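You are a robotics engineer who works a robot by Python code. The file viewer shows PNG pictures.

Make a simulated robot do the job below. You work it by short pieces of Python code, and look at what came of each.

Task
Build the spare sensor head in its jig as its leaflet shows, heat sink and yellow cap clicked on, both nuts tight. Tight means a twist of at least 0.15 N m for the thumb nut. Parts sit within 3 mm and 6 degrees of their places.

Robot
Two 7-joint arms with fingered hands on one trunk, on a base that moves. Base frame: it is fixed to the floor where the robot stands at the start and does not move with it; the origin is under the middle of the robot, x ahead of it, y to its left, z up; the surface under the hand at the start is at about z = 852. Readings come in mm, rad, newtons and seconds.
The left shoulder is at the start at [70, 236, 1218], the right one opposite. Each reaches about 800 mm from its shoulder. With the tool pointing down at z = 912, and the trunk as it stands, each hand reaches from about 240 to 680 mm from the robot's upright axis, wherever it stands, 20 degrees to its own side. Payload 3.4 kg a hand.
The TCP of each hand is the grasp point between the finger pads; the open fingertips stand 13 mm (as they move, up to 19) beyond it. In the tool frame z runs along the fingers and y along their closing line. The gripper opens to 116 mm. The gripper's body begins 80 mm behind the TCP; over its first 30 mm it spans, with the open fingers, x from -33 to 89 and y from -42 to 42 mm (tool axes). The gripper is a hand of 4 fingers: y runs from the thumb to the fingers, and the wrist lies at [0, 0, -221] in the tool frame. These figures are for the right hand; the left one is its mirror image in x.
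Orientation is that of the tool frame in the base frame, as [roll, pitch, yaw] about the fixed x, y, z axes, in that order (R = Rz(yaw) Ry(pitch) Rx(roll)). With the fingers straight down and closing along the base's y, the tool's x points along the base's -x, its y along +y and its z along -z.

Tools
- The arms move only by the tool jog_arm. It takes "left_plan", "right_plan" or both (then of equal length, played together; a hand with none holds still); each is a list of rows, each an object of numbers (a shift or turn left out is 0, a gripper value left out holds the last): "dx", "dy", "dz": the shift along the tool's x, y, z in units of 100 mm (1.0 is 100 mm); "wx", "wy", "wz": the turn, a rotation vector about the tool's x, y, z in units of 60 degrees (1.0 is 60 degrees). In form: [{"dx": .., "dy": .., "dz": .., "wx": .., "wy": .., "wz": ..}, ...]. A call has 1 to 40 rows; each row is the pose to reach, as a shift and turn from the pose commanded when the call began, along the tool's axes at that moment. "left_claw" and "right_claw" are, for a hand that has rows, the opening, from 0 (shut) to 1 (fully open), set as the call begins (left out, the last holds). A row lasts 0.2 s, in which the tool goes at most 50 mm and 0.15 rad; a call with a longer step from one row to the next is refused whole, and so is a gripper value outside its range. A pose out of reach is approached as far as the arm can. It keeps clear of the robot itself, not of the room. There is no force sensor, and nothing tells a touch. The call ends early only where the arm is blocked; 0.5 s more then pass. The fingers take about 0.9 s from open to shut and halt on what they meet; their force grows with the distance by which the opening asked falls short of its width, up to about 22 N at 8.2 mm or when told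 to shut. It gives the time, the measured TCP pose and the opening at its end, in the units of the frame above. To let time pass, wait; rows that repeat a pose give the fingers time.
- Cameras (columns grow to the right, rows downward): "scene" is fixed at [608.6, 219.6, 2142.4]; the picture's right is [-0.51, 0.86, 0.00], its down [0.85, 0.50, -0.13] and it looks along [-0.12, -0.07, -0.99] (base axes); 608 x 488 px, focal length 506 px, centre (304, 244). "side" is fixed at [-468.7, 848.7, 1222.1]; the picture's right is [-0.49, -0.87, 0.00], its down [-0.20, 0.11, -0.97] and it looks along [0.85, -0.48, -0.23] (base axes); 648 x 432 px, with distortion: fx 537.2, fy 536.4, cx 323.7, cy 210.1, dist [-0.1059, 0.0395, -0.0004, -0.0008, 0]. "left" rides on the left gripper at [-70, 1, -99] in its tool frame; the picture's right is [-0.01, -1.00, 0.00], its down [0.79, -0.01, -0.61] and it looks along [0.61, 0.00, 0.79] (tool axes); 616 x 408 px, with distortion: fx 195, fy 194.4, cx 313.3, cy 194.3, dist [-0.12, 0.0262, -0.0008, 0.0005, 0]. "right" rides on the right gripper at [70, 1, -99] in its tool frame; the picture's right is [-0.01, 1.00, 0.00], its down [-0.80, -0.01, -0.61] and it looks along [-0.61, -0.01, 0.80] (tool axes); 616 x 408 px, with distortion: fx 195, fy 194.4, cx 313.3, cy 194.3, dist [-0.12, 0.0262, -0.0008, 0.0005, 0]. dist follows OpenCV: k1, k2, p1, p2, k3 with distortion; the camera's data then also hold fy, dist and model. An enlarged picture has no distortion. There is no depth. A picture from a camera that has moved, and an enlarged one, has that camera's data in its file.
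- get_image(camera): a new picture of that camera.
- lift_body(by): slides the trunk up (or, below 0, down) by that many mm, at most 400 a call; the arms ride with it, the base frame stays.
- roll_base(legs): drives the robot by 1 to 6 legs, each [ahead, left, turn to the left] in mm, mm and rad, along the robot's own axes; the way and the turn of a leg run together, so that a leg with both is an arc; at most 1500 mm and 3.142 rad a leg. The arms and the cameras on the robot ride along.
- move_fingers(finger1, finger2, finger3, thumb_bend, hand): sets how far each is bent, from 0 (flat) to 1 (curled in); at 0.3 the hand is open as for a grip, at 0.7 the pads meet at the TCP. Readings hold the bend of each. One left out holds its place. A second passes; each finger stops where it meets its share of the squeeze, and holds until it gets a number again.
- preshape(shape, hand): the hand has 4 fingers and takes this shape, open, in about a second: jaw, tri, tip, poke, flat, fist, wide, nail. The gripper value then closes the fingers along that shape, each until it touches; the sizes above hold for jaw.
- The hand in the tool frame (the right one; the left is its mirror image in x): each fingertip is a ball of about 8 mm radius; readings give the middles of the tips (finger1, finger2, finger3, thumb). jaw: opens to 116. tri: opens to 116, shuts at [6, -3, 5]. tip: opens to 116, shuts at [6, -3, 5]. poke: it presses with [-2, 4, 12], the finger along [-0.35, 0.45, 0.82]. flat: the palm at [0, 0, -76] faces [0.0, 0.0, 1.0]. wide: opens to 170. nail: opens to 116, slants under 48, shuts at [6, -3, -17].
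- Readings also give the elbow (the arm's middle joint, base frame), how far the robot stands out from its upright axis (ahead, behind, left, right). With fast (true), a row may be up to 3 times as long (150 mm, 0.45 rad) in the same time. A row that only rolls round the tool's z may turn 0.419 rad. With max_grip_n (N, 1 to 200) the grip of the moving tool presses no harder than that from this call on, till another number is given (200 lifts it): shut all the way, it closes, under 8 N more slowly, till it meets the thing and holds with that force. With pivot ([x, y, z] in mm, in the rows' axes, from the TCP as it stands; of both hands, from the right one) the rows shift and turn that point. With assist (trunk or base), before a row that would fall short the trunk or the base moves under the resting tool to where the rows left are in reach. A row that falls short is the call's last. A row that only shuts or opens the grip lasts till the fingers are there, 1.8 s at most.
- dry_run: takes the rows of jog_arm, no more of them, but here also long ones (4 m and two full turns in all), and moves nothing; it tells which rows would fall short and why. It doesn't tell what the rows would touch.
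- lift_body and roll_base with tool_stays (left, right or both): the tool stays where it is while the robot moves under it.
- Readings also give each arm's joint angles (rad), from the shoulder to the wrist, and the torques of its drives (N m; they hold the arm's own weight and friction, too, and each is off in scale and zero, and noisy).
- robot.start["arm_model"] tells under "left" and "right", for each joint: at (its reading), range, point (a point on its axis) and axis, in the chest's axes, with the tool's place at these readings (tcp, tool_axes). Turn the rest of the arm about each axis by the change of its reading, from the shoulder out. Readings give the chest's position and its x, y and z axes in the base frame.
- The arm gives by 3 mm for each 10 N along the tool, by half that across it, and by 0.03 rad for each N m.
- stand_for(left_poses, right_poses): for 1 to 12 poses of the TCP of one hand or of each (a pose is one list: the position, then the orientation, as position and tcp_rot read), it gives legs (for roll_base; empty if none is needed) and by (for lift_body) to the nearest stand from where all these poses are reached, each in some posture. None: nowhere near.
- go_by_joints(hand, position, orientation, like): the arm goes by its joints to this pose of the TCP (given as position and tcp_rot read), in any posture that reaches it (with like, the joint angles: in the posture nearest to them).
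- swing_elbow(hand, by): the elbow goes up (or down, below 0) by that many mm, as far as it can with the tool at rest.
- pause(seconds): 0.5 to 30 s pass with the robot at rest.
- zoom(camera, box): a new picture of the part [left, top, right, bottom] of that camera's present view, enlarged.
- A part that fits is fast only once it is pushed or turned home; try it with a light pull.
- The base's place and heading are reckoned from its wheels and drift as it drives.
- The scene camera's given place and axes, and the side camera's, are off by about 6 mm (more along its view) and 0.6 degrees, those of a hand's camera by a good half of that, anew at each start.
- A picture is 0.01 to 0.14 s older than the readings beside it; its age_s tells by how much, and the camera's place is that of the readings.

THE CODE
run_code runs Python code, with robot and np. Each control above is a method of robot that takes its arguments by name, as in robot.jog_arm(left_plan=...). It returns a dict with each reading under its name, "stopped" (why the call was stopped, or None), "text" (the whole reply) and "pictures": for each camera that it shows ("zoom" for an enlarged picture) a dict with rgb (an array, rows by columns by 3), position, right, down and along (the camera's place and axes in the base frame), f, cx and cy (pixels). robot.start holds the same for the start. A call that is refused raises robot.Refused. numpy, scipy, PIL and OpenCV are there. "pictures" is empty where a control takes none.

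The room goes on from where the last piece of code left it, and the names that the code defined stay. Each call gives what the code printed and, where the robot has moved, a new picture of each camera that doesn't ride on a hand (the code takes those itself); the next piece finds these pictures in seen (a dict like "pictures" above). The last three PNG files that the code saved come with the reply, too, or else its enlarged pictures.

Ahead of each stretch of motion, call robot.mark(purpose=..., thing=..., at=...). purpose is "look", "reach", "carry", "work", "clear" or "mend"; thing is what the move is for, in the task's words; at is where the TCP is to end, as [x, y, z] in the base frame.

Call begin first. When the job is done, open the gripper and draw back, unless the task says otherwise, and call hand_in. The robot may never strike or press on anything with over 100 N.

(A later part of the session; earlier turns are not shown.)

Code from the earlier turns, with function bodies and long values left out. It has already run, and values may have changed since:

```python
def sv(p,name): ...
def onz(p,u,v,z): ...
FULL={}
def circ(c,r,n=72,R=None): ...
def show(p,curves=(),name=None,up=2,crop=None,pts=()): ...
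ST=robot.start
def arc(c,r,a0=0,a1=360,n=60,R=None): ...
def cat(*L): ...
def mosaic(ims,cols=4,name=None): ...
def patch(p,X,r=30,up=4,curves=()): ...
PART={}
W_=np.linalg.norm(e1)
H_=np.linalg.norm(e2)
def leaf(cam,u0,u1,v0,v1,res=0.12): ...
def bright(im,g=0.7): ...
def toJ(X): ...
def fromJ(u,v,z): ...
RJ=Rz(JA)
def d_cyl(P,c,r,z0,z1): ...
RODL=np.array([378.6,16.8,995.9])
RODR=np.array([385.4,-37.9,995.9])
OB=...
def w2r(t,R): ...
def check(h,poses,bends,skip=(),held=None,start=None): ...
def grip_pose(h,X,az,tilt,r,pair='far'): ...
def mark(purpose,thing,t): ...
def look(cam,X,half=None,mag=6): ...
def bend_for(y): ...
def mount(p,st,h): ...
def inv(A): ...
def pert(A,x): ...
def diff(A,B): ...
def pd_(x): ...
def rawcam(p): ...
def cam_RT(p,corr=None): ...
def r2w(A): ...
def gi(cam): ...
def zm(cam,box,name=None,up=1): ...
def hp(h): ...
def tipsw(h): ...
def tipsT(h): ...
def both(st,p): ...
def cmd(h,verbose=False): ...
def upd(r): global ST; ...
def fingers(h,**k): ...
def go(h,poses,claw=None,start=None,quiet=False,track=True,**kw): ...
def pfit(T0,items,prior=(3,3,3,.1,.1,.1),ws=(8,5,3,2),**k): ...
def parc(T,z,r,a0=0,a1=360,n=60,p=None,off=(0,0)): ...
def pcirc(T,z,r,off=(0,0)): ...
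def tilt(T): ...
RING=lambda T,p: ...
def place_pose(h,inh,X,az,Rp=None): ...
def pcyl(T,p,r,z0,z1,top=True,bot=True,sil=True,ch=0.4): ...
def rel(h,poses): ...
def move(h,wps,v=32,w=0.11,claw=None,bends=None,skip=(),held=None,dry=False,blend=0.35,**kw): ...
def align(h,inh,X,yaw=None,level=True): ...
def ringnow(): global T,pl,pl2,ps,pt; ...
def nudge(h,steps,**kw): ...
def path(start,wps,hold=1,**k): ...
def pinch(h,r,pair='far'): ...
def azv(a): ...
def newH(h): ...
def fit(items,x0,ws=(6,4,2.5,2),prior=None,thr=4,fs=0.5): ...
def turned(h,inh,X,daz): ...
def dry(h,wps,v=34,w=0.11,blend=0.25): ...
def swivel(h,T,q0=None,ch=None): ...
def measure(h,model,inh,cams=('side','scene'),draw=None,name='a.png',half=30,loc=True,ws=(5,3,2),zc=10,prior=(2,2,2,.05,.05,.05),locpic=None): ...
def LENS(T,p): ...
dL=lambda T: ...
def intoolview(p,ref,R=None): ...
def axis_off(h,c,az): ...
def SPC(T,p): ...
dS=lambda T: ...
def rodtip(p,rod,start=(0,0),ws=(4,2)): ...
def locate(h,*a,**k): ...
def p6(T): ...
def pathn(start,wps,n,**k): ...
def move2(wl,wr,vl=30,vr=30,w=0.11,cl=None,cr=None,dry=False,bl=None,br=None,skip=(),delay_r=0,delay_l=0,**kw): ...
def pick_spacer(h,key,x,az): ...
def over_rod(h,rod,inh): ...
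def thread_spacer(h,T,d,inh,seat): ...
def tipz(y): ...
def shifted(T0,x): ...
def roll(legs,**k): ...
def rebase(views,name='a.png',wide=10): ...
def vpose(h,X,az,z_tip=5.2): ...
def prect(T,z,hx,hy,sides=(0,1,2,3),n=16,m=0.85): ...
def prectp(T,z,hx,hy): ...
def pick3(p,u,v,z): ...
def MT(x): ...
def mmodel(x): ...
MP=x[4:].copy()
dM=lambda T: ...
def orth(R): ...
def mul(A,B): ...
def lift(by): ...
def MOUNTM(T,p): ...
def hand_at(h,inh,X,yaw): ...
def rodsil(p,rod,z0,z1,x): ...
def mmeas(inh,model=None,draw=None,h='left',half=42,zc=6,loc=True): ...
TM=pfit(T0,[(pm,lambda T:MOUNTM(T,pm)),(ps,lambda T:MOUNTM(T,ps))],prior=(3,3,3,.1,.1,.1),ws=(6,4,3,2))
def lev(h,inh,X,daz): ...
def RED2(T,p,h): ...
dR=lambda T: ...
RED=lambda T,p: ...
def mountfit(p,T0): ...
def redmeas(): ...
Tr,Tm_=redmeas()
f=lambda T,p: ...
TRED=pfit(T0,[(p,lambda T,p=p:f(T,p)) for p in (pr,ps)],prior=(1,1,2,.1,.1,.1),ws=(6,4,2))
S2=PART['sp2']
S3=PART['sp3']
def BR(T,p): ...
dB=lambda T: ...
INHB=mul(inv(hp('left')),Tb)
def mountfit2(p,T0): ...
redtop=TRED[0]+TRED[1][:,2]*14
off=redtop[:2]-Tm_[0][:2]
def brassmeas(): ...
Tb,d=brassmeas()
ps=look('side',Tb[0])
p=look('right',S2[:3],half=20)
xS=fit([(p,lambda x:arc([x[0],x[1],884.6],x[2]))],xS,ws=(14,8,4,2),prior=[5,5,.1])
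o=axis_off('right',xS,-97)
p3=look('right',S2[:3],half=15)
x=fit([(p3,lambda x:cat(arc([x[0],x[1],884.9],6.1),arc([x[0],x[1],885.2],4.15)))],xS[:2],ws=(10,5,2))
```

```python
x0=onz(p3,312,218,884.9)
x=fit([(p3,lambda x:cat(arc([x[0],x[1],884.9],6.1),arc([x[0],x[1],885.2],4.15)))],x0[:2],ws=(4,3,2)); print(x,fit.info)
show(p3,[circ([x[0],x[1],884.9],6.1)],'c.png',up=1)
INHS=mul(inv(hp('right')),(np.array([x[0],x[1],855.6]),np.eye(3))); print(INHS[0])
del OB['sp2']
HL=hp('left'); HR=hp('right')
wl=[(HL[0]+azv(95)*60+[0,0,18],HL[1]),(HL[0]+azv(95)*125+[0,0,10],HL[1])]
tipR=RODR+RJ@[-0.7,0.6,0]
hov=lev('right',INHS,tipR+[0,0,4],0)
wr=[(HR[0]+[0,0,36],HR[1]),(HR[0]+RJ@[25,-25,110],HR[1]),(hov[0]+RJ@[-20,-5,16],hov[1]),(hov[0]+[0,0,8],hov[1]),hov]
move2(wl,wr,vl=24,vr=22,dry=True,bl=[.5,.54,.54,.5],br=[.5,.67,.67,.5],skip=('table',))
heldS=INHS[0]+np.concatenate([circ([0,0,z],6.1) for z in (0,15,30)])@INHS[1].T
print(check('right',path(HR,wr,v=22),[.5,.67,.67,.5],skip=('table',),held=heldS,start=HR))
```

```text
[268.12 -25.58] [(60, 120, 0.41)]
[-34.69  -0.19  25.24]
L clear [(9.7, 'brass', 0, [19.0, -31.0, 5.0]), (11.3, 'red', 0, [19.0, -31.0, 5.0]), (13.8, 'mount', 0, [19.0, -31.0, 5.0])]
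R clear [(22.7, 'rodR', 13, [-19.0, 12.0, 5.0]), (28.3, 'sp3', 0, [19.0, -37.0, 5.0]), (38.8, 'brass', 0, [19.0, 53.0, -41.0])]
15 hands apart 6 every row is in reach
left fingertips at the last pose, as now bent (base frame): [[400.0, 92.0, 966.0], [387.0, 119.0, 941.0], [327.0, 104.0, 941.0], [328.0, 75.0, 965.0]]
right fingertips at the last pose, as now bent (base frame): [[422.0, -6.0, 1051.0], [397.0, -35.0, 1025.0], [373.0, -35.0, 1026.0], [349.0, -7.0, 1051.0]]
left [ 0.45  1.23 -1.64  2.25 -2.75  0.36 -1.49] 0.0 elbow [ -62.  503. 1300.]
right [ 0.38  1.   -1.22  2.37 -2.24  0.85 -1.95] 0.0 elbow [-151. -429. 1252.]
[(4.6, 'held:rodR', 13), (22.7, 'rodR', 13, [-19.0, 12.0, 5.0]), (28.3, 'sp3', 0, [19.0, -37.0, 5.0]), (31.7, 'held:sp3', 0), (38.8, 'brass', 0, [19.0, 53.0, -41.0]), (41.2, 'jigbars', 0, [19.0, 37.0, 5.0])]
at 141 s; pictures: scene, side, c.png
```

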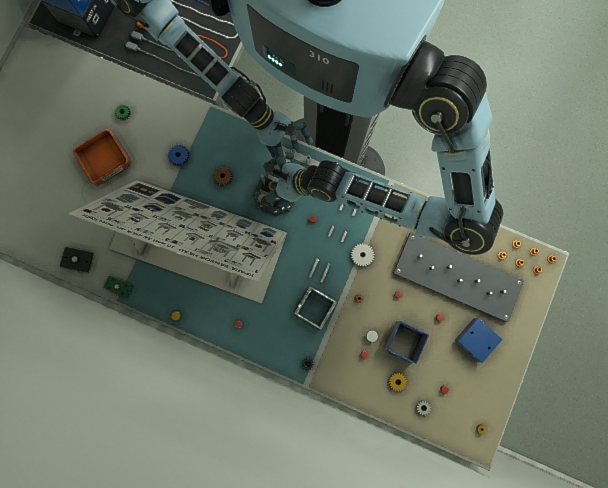

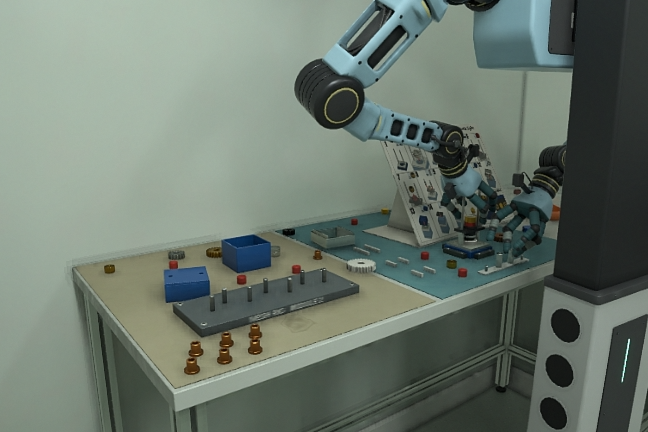

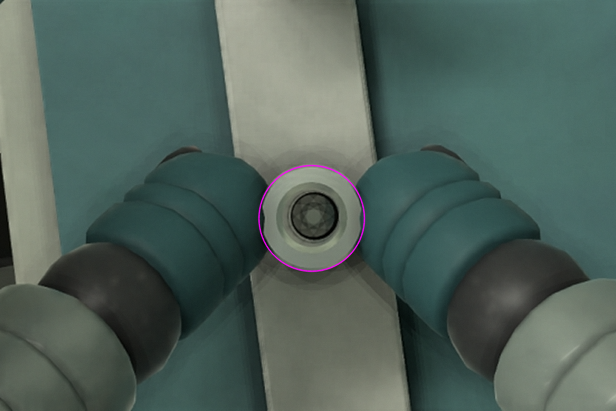

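```python
wl=[(HL[0]+azv(92)*60+[0,0,16],HL[1]),(HL[0]+azv(88)*125+[0,0,-10],HL[1])]
move2(wl,wr,vl=26,vr=22,dry=True,delay_r=4,bl=[.5,.54,.54,.5],skip=('table',))
mark('carry','spacer',hov[0])
move2(wl,wr,vl=26,vr=22,delay_r=4)
T,INHS2,d=over_rod('right',RODR,INHS)
```

```text
L clear [(9.6, 'brass', 0, [19.0, -31.0, 5.0]), (11.2, 'red', 0, [19.0, -31.0, 5.0]), (13.7, 'mount', 0, [19.0, -31.0, 5.0])]
19 hands apart 6 every row is in reach
left fingertips at the last pose, as now bent (base frame): [[415.0, 94.0, 946.0], [402.0, 121.0, 921.0], [342.0, 106.0, 921.0], [343.0, 77.0, 945.0]]
right fingertips at the last pose, as now bent (base frame): [[422.0, -6.0, 1051.0], [397.0, -35.0, 1025.0], [373.0, -35.0, 1026.0], [349.0, -7.0, 1051.0]]
left [ 0.49  1.17 -1.67  2.15 -2.68  0.31 -1.54] 0.0 elbow [ -52.  495. 1290.]
right [ 0.38  1.   -1.22  2.37 -2.24  0.85 -1.95] 0.0 elbow [-151. -429. 1252.]
left 19 rows t=145.1 at [  6.43 112.92 936.49] err [ 1.03 -0.48 -1.42] mm [0.01 0.07 0.23] deg grip 59.5 elbow [ -59.  499. 1284.] chest 1405.9 q [ 0.4   1.16 -1.56  2.15 -2.63  0.35 -1.62]
right 19 rows t=145.1 at [   0.65  -15.14 1041.8 ] err [-0.25  0.67  0.4 ] mm [ 0.02  0.12 -0.03] deg grip 58.3 elbow [-153. -426. 1255.] chest 1405.9 q [ 0.37  1.   -1.22  2.38 -2.23  0.85 -1.96]
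locate right [('jf_l', 0.3), ('jf_r', 0.5), ('jl_f', 0.2), ('jl_n', 0.4), ('jn_l', 0.3), ('jr_n', 0.8)] shift [ 0.2   1.13 -0.53] mm [ 0.01 -0.03  0.06] deg
part at [ -0.18 -23.98 998.55] tilt [0.35 0.18] yaw -6.98 [(48, 70, 0.58), (45, 76, 0.47)]
rod tip seen at [-0.66  1.06  0.  ] 45 shift needed [-0.54 -2.56 -2.65] meas-cmd [ 0.08  1.1  -0.06] [4.3, 4.52, 2.93, 4.97, -0.05, -0.59, -0.01] [[-19.3, 12.4, 5.9], [-18.8, -12.3, 6.3]]
at 145 s; pictures: scene, side, a.png, b.png
```

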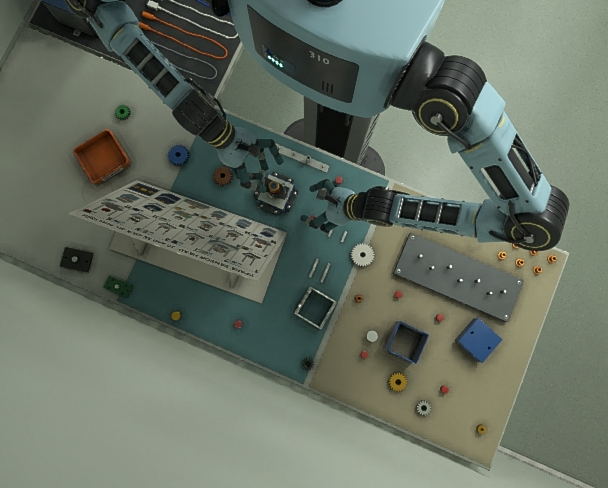

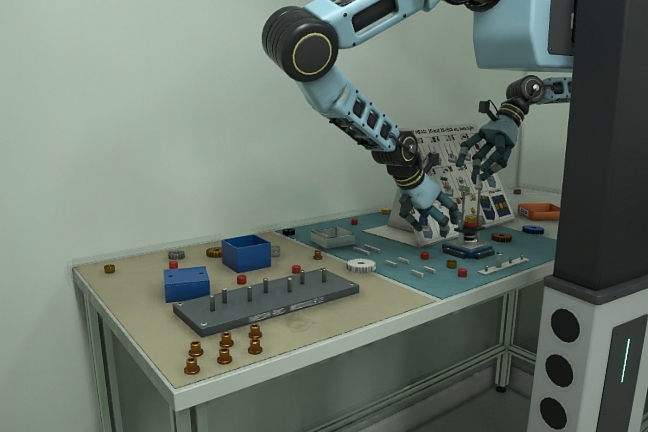

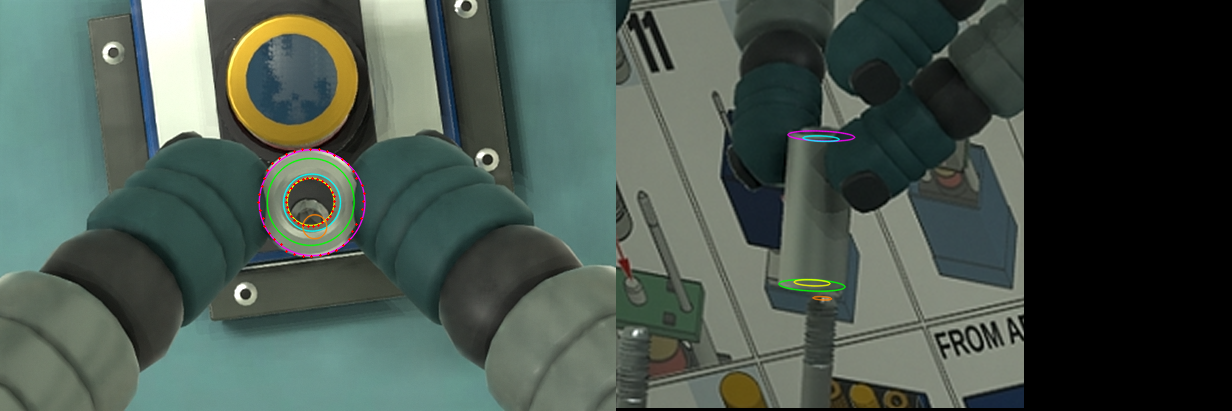

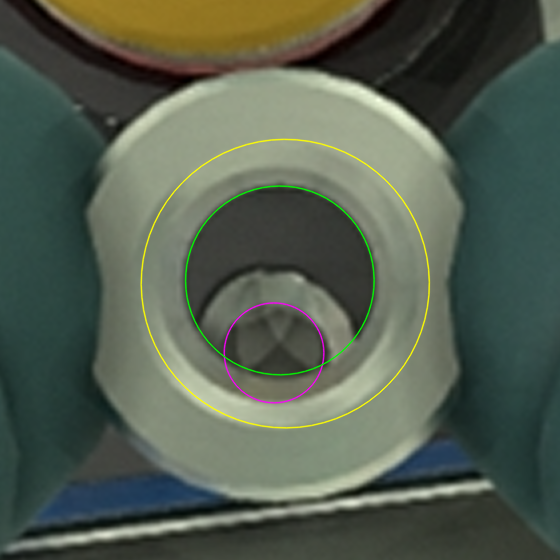

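```python
nudge('right',[[-0.25,-1.5,0],[-0.35,-2.2,-0.4],[-0.35,-2.2,-0.4]])
T,INHS2,d=over_rod('right',RODR,INHS2)
```

```text
right 3 rows t=145.9 at [   1.13  -18.15 1041.4 ] err [ 0.67 -0.74  0.48] mm [ 0.05  0.05 -0.12] deg grip 58.3 elbow [-151. -428. 1254.] chest 1405.8 q [ 0.37  1.02 -1.22  2.38 -2.23  0.84 -1.96]
locate right [('jf_l', 0.2), ('jf_r', 0.5), ('jl_f', 0.3), ('jn_l', 0.3), ('jr_n', 0.5)] shift [-0.47  1.52 -0.14] mm [0.02 0.01 0.01] deg
part at [ -0.3  -26.4  998.02] tilt [-0.12  0.43] yaw -7.08 [(39, 70, 0.43), (44, 76, 0.42)]
rod tip seen at [ 0.62 -1.25  0.  ] 42 shift needed [ 0.87 -2.46 -2.12] meas-cmd [0.17 0.5  0.22] [4.79, 4.01, 3.03, 4.93, 0.1, -0.61, -0.15] [[-19.3, 12.4, 5.9], [-18.8, -12.3, 6.3]]
at 146 s; pictures: scene, side, a.png, b.png
```

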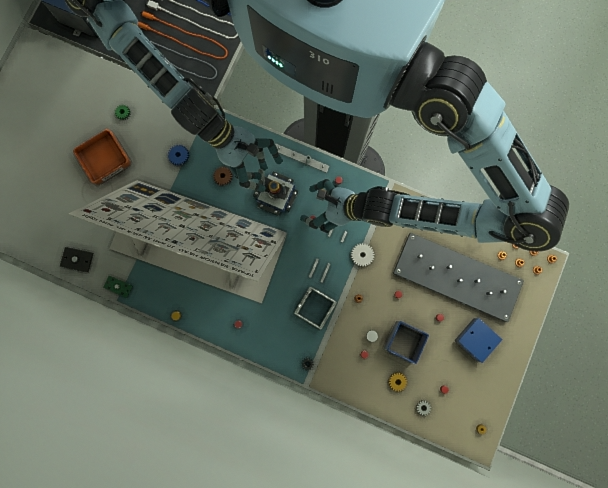

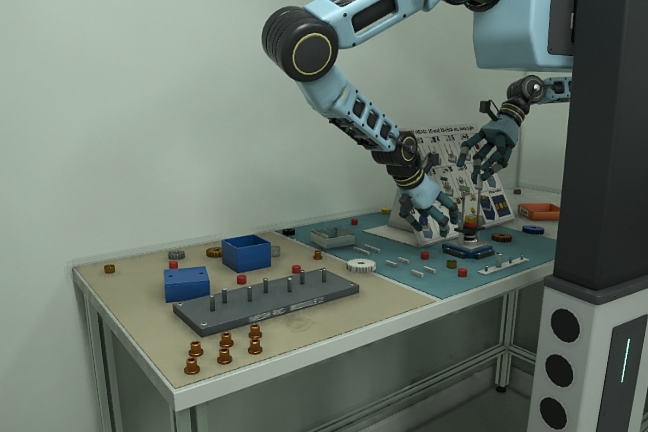

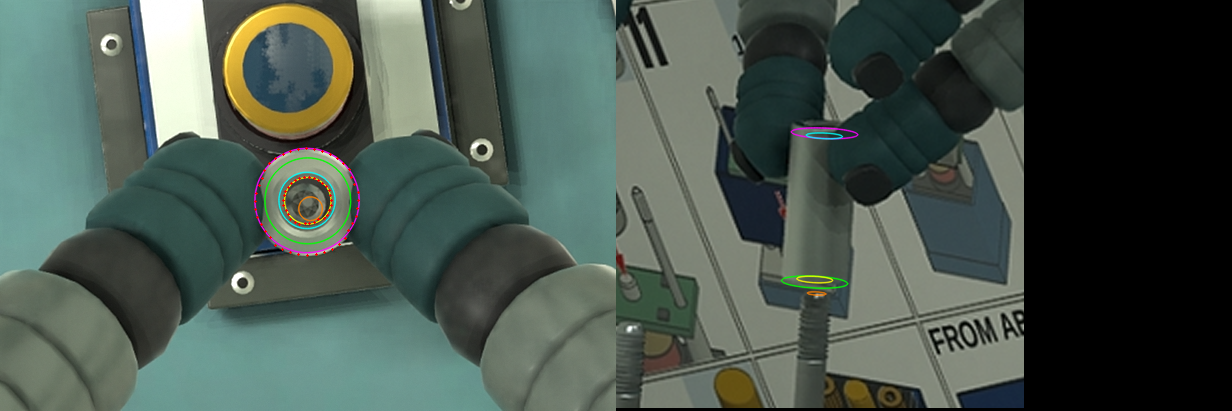

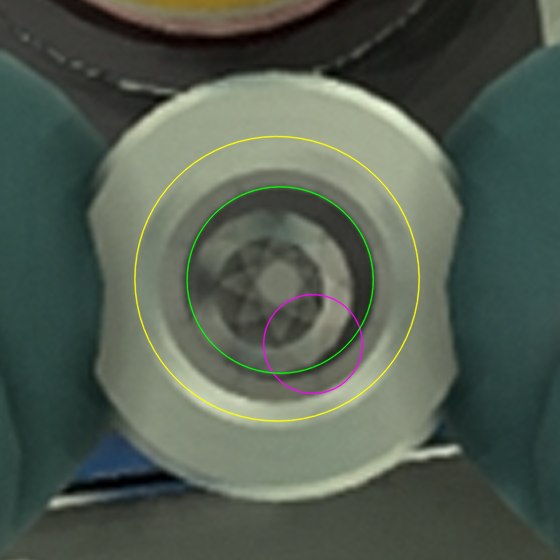

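```python
thread_spacer('right',T,[-0.35,-0.4],INHS2,909.4)
```

```text
right 7 rows t=147.5 at [   0.94  -19.59 1023.49] err [ 0.8  -2.1  -0.54] mm [-0.01  0.06 -0.05] deg grip 58.3 elbow [-155. -424. 1250.] chest 1405.8 q [ 0.35  1.   -1.23  2.33 -2.24  0.81 -1.99]
wrist torque -0.61 -0.55
locate right [('jf_l', 0.3), ('jf_r', 0.4), ('jl_n', 1.3), ('jn_l', 0.2), ('jr_n', 0.5)] shift [-0.75  1.73  0.07] mm [ 0.02 -0.02  0.05] deg
part at [ -0.73 -27.45 980.83] tilt [ 0.34 -0.38] yaw -7.00 [(37, 70, 0.48), (39, 76, 0.51)]
slip [ 0.46 -0.02 -0.28]
right 8 rows t=149.3 at [ -0.44 -18.07 952.6 ] err [-0.66 -0.73 -0.02] mm [ 0.05  0.   -0.09] deg grip 58.3 elbow [-157. -406. 1228.] chest 1405.9 q [ 0.3   0.92 -1.3   2.1  -2.26  0.66 -2.12]
[4.36, 3.58, 2.39, 5.04, -0.04, -0.44, -0.11]
locate right [('jf_l', 0.2), ('jf_r', 0.3), ('jn_l', 0.2), ('jn_r', 0.1), ('jr_n', 0.4)] shift [0.02 0.88 0.38] mm [ 0.01 -0.02  0.04] deg
bottom at [ -1.43 -26.84 910.24]
at 149 s; pictures: scene, side, b.png, a.png
```

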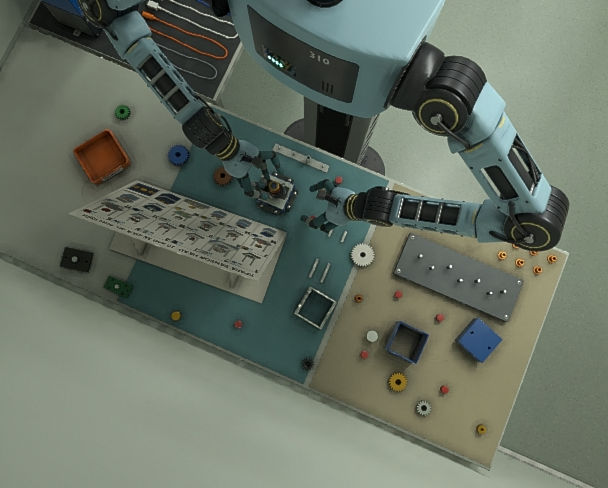

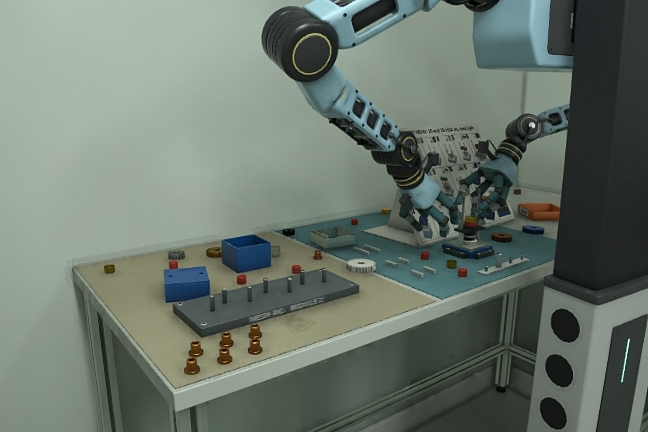

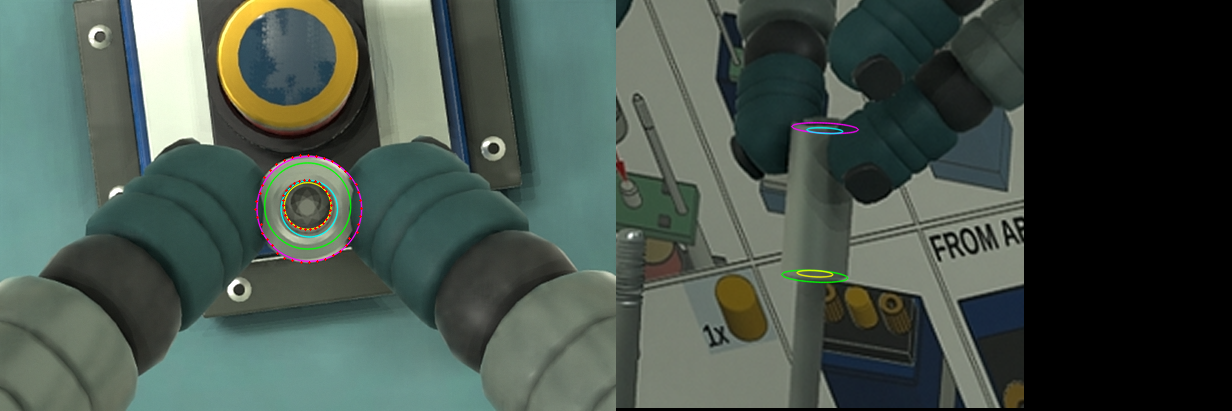

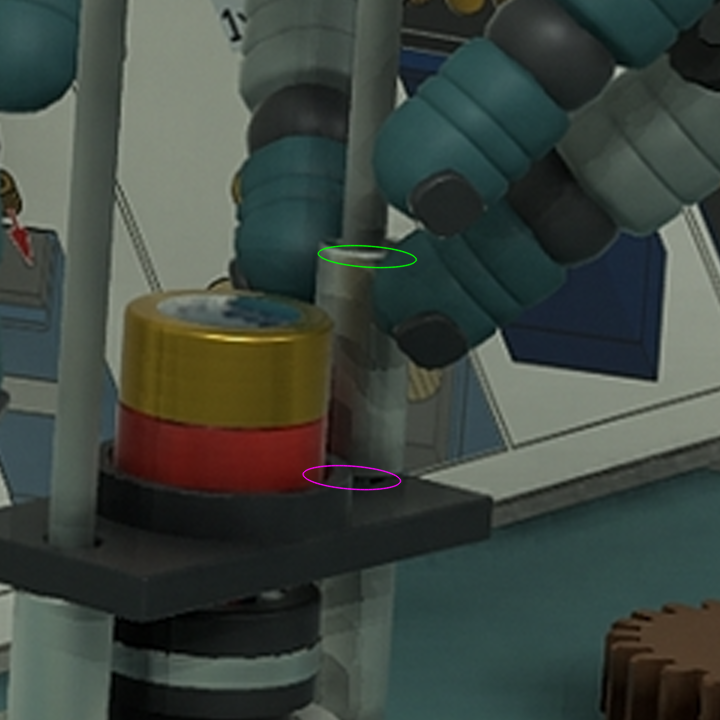

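```python
mark('clear','spacer',hp('right')[0]+azv(-97)*100+[0,0,40])
fingers('right',finger2=0.55,finger3=0.55)
OB['sp2']=lambda P:d_cyl(P,RODR[:2],6.1,909,939.5)
HL=hp('left'); HR=hp('right')
wr=[(HR[0]+azv(-97)*50+[0,0,20],HR[1]),(HR[0]+azv(-92)*130+[0,0,70],HR[1])]
gS=grip_pose('left',np.r_[S3[:2],879.3],97,40,6.1); preS=(gS[0]+[0,0,22],gS[1])
wl=[(gS[0]+RJ@[30,45,45],gS[1]),preS]
move2(wl,wr,vl=24,vr=26,dry=True,bl=[.5,.54,.54,.5],br=[.5,.55,.55,.5],skip=('table',))
ps=look('side',fromJ(0,-27,925)); sv(patch(ps,fromJ(0,-20,925),r=120,up=3,curves=[circ([*RODR[:2],909.4],6.1),circ([*RODR[:2],939.2],6.1)]),'a.png')
```

```text
t 150.6 bend [0.5, 0.55, 0.55, 0.5] tips [[19.4, 37.0, 5.2], [-19.0, 31.0, 5.7], [-19.4, -29.6, 4.7], [18.6, -36.5, 3.9]] w 58.3
L clear [(21.4, 'sp3', 8, [19.0, -31.0, 5.0]), (40.0, 'rodL', 4, [-19.0, 37.0, 5.0]), (42.5, 'jigbars', 8, [19.0, 31.0, 5.0])]
R clear [(14.7, 'sp2', 0, [-19.0, 30.0, 5.0]), (18.0, 'rodR', 0, [-19.0, 30.0, 5.0]), (20.1, 'brass', 0, [-19.0, -30.0, 5.0])]
11 hands apart 91 every row is in reach
left fingertips at the last pose, as now bent (base frame): [[305.0, 0.0, 928.0], [292.0, 27.0, 903.0], [232.0, 12.0, 903.0], [233.0, -17.0, 927.0]]
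right fingertips at the last pose, as now bent (base frame): [[433.0, -138.0, 1032.0], [427.0, -167.0, 1008.0], [368.0, -168.0, 1008.0], [360.0, -139.0, 1033.0]]
left [-0.72  0.6  -0.73  2.13 -2.84  0.62 -2.22] 0.0 elbow [-262.  419. 1215.]
right [ 0.39  1.46 -1.24  2.3  -1.59  0.56 -2.63] 0.0 elbow [-199. -476. 1356.]
at 151 s; pictures: scene, side, a.png
```

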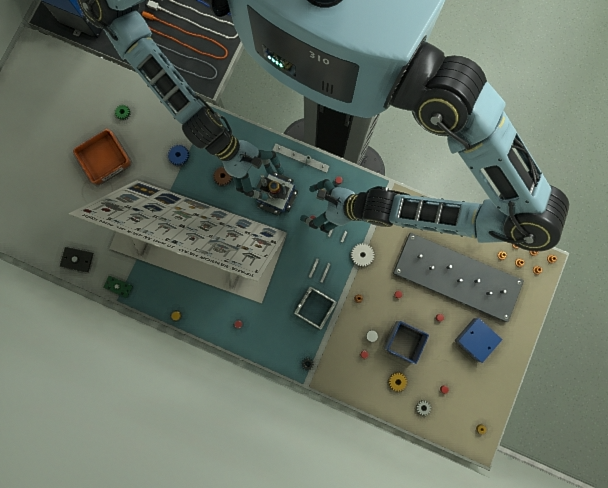

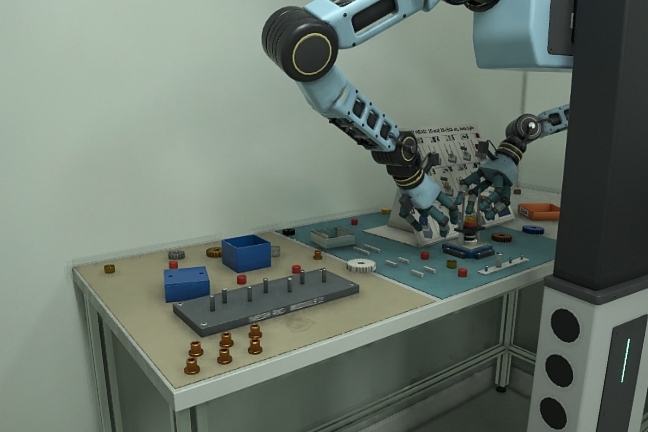

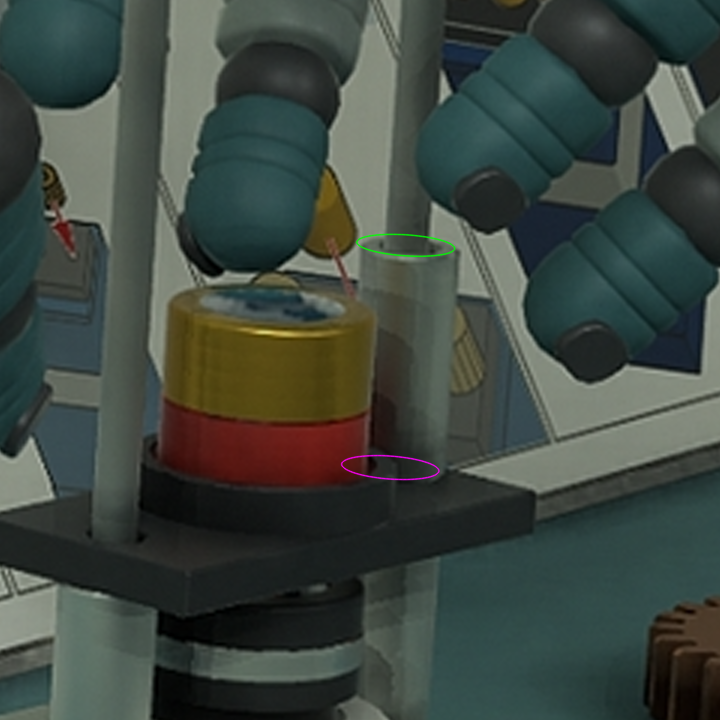

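```python
mark('reach','spacer',gS[0])
move2(wl,wr,vl=24,vr=26)
locate('left',look('left',fromJ(-20,0,863),half=75))
p=look('left',S3[:3],half=20)
xS=fit([(p,lambda x:arc([x[0],x[1],884.6],x[2]))],[S3[0],S3[1],6.1],ws=(14,8,4,2),prior=[5,5,.1]); print(xS,fit.info,axis_off('left',xS,97))
show(p,[circ([xS[0],xS[1],884.6],6.1)],'a.png',up=1);
```

```text
left 11 rows t=153.7 at [-114.44   34.99  919.75] err [0.29 1.89 0.15] mm [-0.02 -0.12 -0.11] deg grip 59.5 elbow [-260.  423. 1217.] chest 1407.5 q [-0.71  0.61 -0.74  2.13 -2.85  0.61 -2.21]
right 11 rows t=153.7 at [  -4.93 -148.05 1023.6 ] err [-0.61 -0.78  0.97] mm [ 0.03 -0.04 -0.06] deg grip 58.3 elbow [-199. -476. 1358.] chest 1407.5 q [ 0.39  1.46 -1.24  2.31 -1.59  0.56 -2.64]
locate left [('jn_r', 0.1), ('jr_n', 0.1)] shift [ 0.14 -0.18 -0.22] mm [0.01 0.01 0.03] deg
[262.61  17.75   6.  ] [(49, 60, 0.44)] [  3.16   0.17 903.32]
at 154 s; pictures: scene, side, a.png
```

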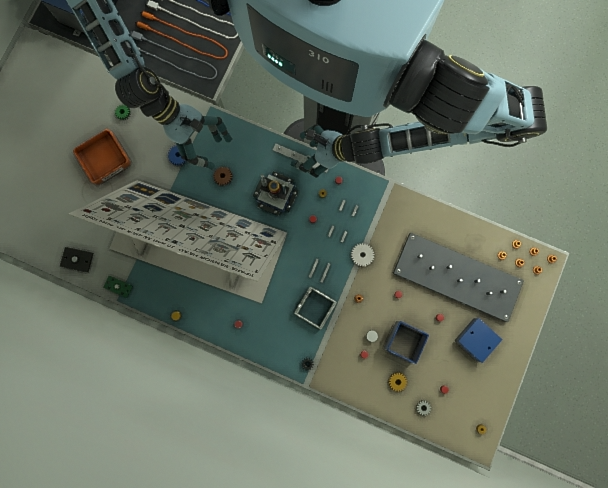

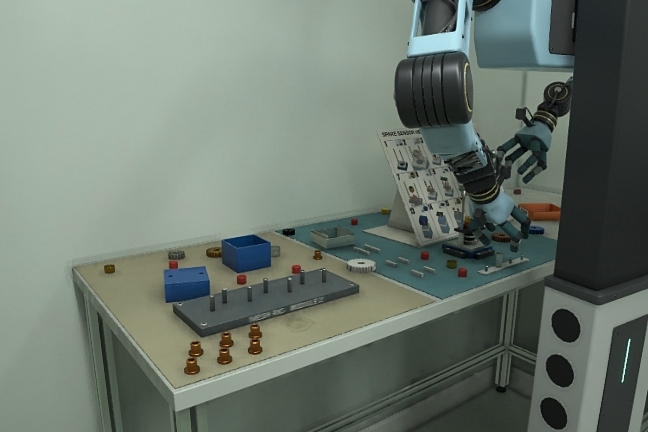

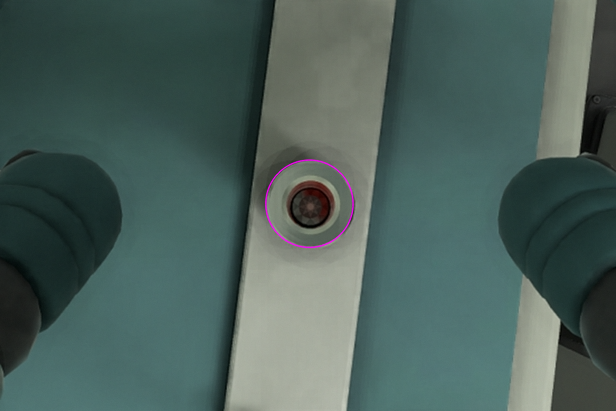

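```python
INHS=pick_spacer('left','sp3',xS,97); print(INHS[0])
del OB['sp3']
HL=hp('left'); tipL=RODL+RJ@[-0.7,0.6,0]
hov=lev('left',INHS,tipL+[0,0,4],0)
wl=[(HL[0]+[0,0,36],HL[1]),(HL[0]+RJ@[40,-5,110],HL[1]),(hov[0]+RJ@[-20,0,16],hov[1]),(hov[0]+[0,0,8],hov[1]),hov]
heldS=INHS[0]+np.concatenate([circ([0,0,z],6.1) for z in (0,15,30)])@INHS[1].T
move('left',wl,v=22,bends=[.5,.67,.67,.5],held=heldS,skip=('table',),dry=True);
```

```text
left 5 rows t=155.0 at [-113.94   31.28  896.21] err [ 0.36 -0.41 -0.42] mm [-0.11 -0.26 -0.24] deg grip 59.5 elbow [-263.  409. 1208.] chest 1406.8 q [-0.69  0.56 -0.73  2.03 -2.8   0.57 -2.29]
locate left [('jl_f', 0.1), ('jn_r', 0.1), ('jr_n', 0.1)] shift [-0.2   0.85  0.56] mm [ 0.08 -0.03 -0.04] deg
[262.41  17.69   6.01] [(51, 60, 0.46)] [  0.52  -0.01 880.57]
t 156.4 bend [0.5, 0.67, 0.67, 0.5] tips [[-18.2, 36.7, 5.2], [19.3, 11.6, 5.7], [18.9, -12.1, 5.7], [-17.9, -37.3, 5.3]] w 59.5
[261.93  17.9 ] [(53, 120, 0.37)]
[35.3  -0.31 23.23]
clear [(4.6, 'held:rodL', 13), (21.7, 'rodL', 13, [19.0, 12.0, 5.0]), (40.5, 'jigbars', 0, [-19.0, 37.0, 5.0]), (41.0, 'base', 0, [-19.0, 37.0, 5.0])]
15 every row is in reach [-0.44  0.5  -0.58  2.43 -2.63  1.19 -2.17] 8.3 elbow [-211.  390. 1174.]
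at 156 s; pictures: scene, side, c.png
```

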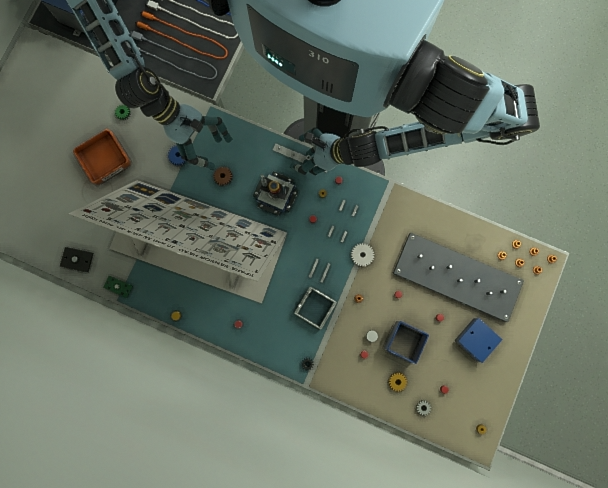

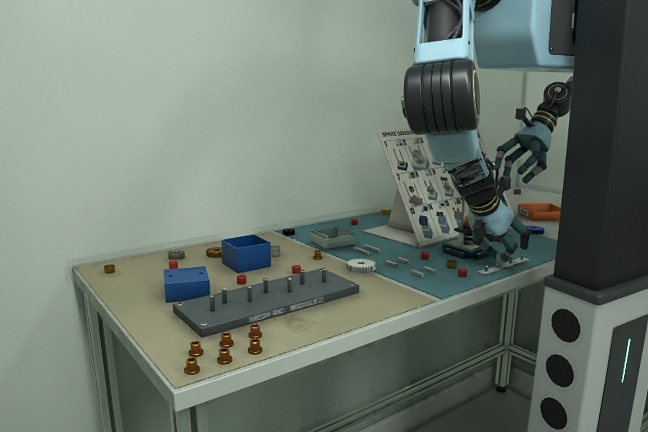

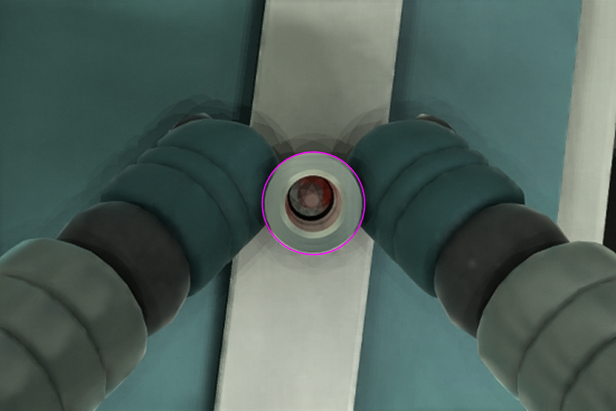

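```python
mark('carry','spacer',hov[0])
move('left',wl,v=22)
T,INHS2,d=over_rod('left',RODL,INHS)
```

```text
left 15 rows t=159.7 at [   0.73   17.09 1039.89] err [-0.05  0.01 -0.99] mm [ 0.06 -0.12  0.22] deg grip 59.5 elbow [-213.  389. 1170.] chest 1406.8 q [-0.46  0.48 -0.58  2.43 -2.65  1.2  -2.18]
locate left [('jf_l', 0.3), ('jf_r', 0.3), ('jl_n', 0.4), ('jn_r', 0.4), ('jr_f', 0.3)] shift [0.56 0.23 1.26] mm [ 0.02 -0.02  0.05] deg
part at [ -0.05  29.81 999.45] tilt [-0.24  1.01] yaw -6.67 [(45, 70, 0.53), (46, 76, 0.5)]
rod tip seen at [-0.8   1.02  0.  ] 44 shift needed [-0.8  -1.27 -3.55] meas-cmd [0.36 0.09 0.16] [0.05, 0.81, 0.46, 4.89, 0.32, -0.54, -0.07] [[19.3, 11.6, 5.7], [19.4, -10.8, 5.8]]
at 160 s; pictures: scene, side, a.png, b.png
```

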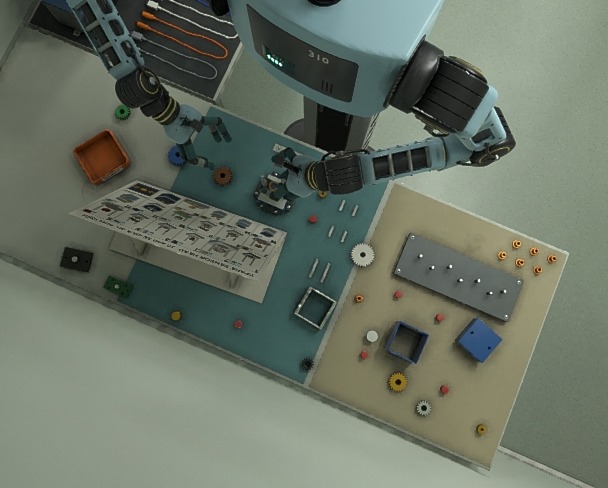

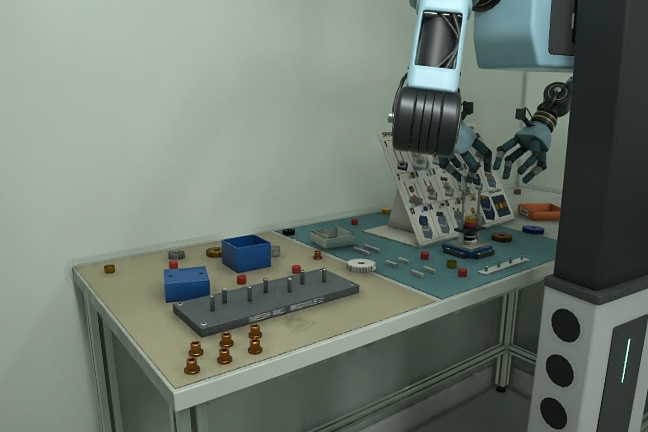

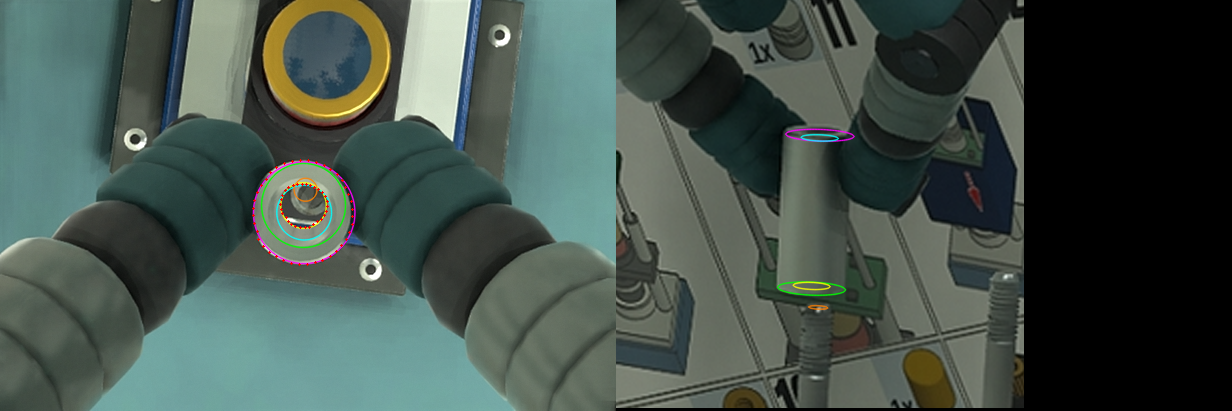

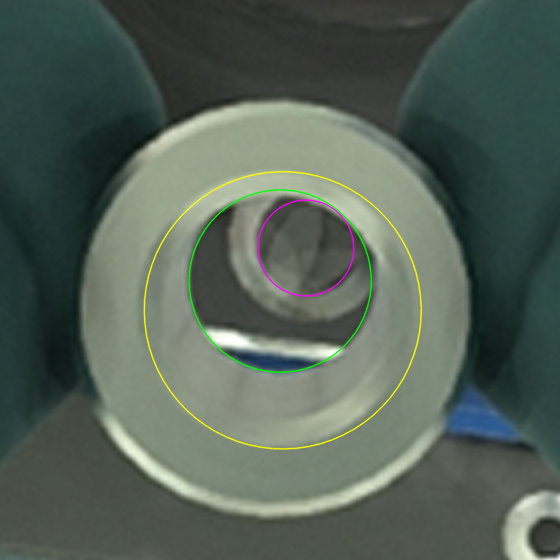

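```python
thread_spacer('left',T,d,INHS2,909.2)
```

```text
left 7 rows t=161.4 at [   1.8    15.72 1023.25] err [ 1.54 -0.23 -0.75] mm [ 0.08 -0.06  0.26] deg grip 59.5 elbow [-214.  392. 1174.] chest 1406.8 q [-0.46  0.48 -0.59  2.38 -2.65  1.15 -2.2 ]
wrist torque -0.54 -0.6
locate left [('jf_l', 0.1), ('jf_r', 0.2), ('jl_n', 0.1), ('jn_r', 0.2), ('jr_f', 0.0)] shift [-0.44  0.5   0.87] mm [ 0.01  0.   -0.05] deg
part at [ -0.28  29.39 982.64] tilt [0.45 0.45] yaw -6.66 [(46, 70, 0.53), (39, 76, 0.58)]
slip [ 0.29 -0.23 -0.52]
left 9 rows t=163.5 at [  0.29  13.87 949.3 ] err [-0.02 -2.21 -1.5 ] mm [-0.1  -0.08  0.1 ] deg grip 59.5 elbow [-216.  385. 1171.] chest 1407.1 q [-0.45  0.46 -0.61  2.13 -2.61  0.94 -2.32]
[-0.14, 1.16, 0.47, 4.53, 0.3, -0.29, -0.04]
locate left [('jf_l', 0.4), ('jf_r', 0.7), ('jl_n', 0.2), ('jn_l', 0.2), ('jn_r', 0.1), ('jr_f', 1.3)] shift [-0.22  1.73  1.12] mm [ 0.1  -0.02 -0.01] deg
bottom at [ -1.37  28.68 908.93]
at 163 s; pictures: scene, side, b.png, a.png
```

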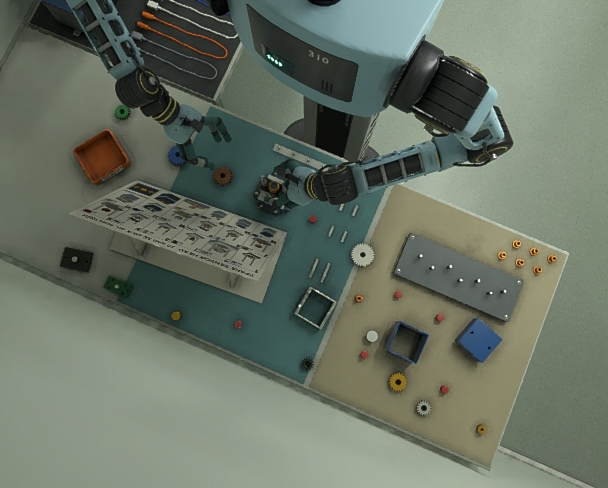

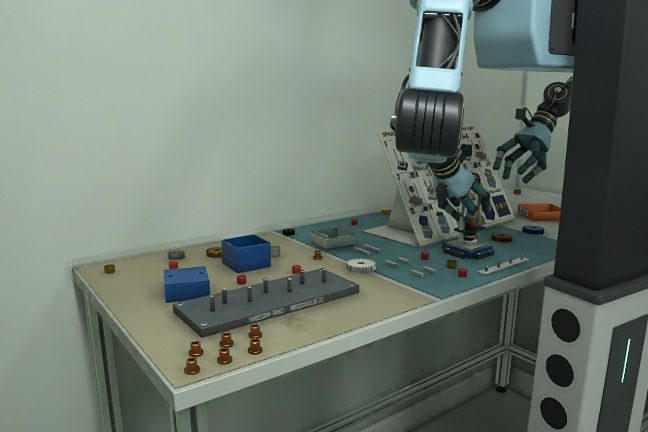

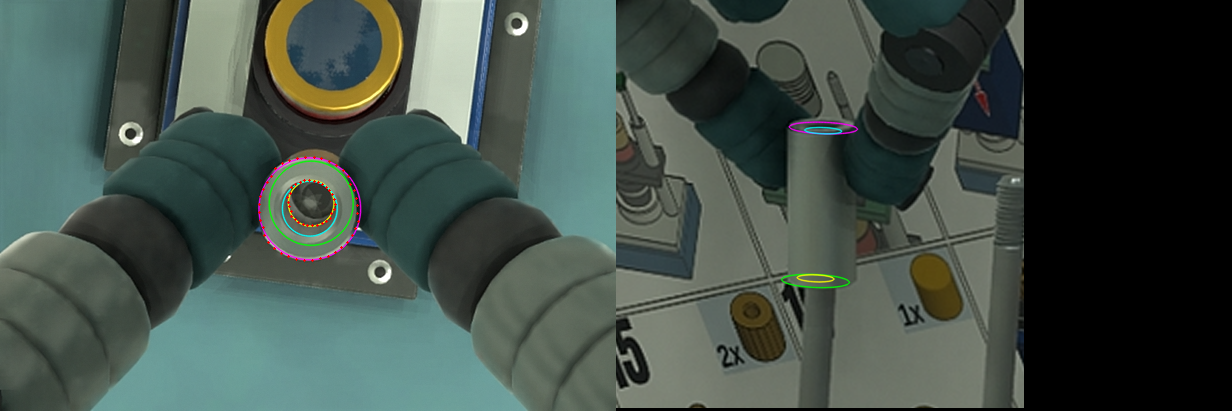

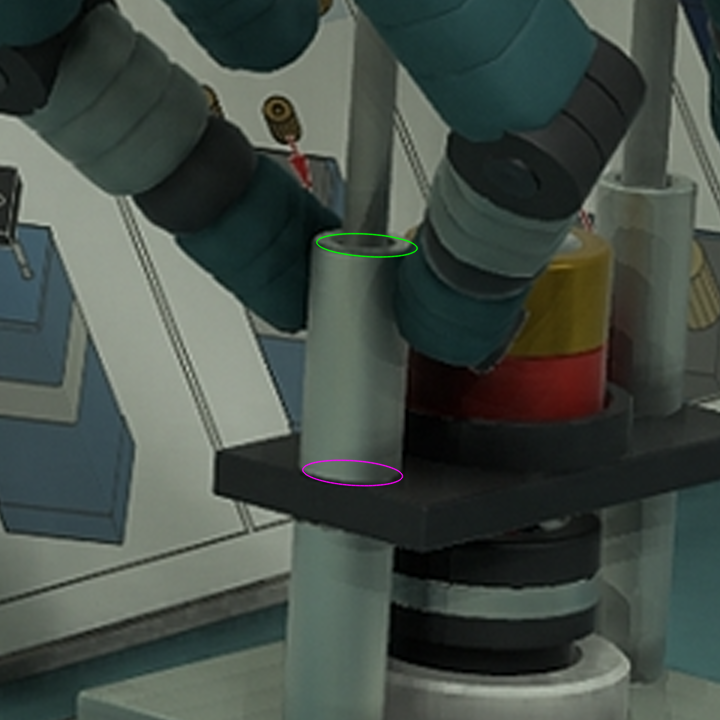

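```python
mark('clear','spacer',hp('left')[0]+azv(97)*100+[0,0,40])
fingers('left',finger2=0.52,finger3=0.52)
OB['sp3']=lambda P:d_cyl(P,RODL[:2],6.1,909,939.5)
print(PART['pcb'],PART['sink'],PART['plate'])
gi('scene')
ims=[]
for k in ('pcb','plate','sink','cap'):
    X=np.r_[PART[k][:2],860]; p=look('scene',X); ims.append(bright(patch(p,X,r=110,up=2)))
mosaic(ims,4,'a.png')
gi('right'); sv(FULL['right'],'b.png')
```

```text
t 164.8 bend [0.5, 0.52, 0.53, 0.5] tips [[-18.2, 36.7, 5.2], [18.8, 33.0, 4.9], [19.0, -32.3, 5.4], [-17.9, -37.3, 5.3]] w 59.5
[ 796.66 -233.05  857.      0.12   17.13   33.54] [573.8  387.43 870.66  13.61 852.07] [ 793.03 -363.7   858.      0.32   25.96   36.93]
at 165 s; pictures: scene, side, a.png, b.png
```

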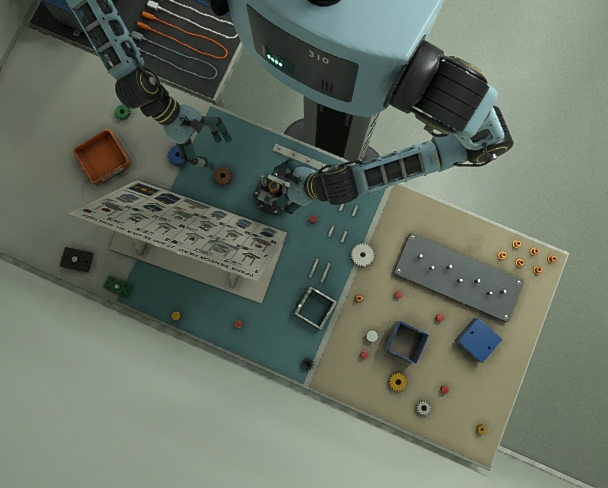

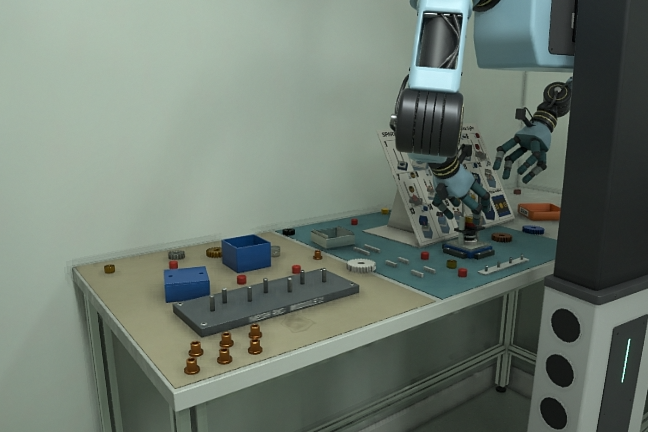

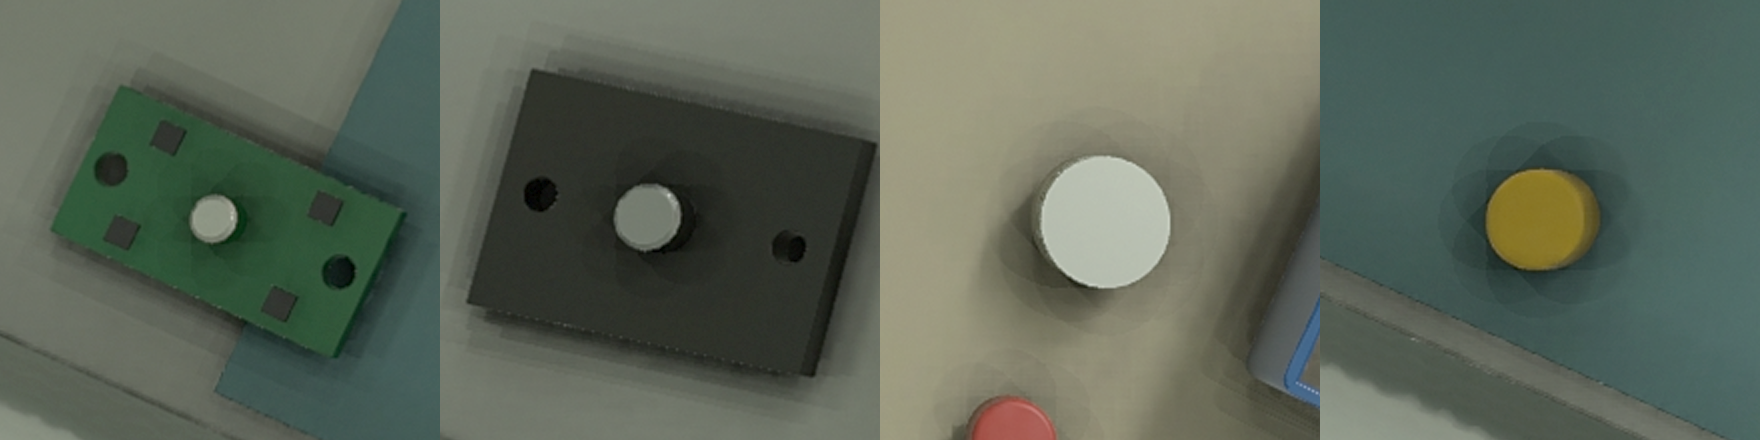

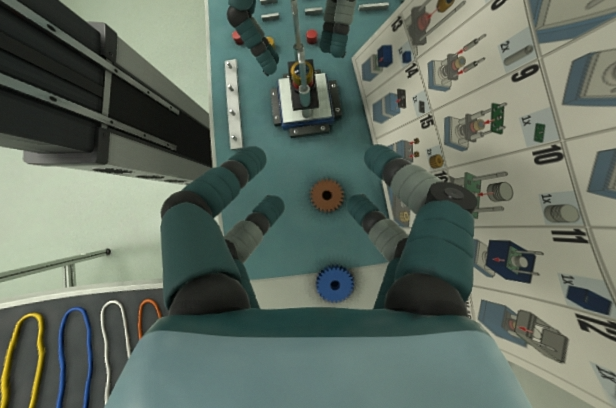

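```python
print(W_,H_)
ims=[]
cw=W_/6
for (c0,r0) in ((2,1),(3,1),(4,1),(5,1)):
    ims.append(bright(leaf('right',c0*cw-4,(c0+1)*cw+4,H_*0.30,H_*0.63,res=0.2)))
mosaic(ims,4,'a.png')
ims=[]
for c0 in range(5):
    ims.append(bright(leaf('right',c0*cw-2,(c0+1)*cw+6,H_*0.0,H_*0.33,res=0.2)))
mosaic(ims,5,'b.png')
```

```text
419.3467717909256 299.87414908853316
at 165 s; pictures: a.png, b.png
```

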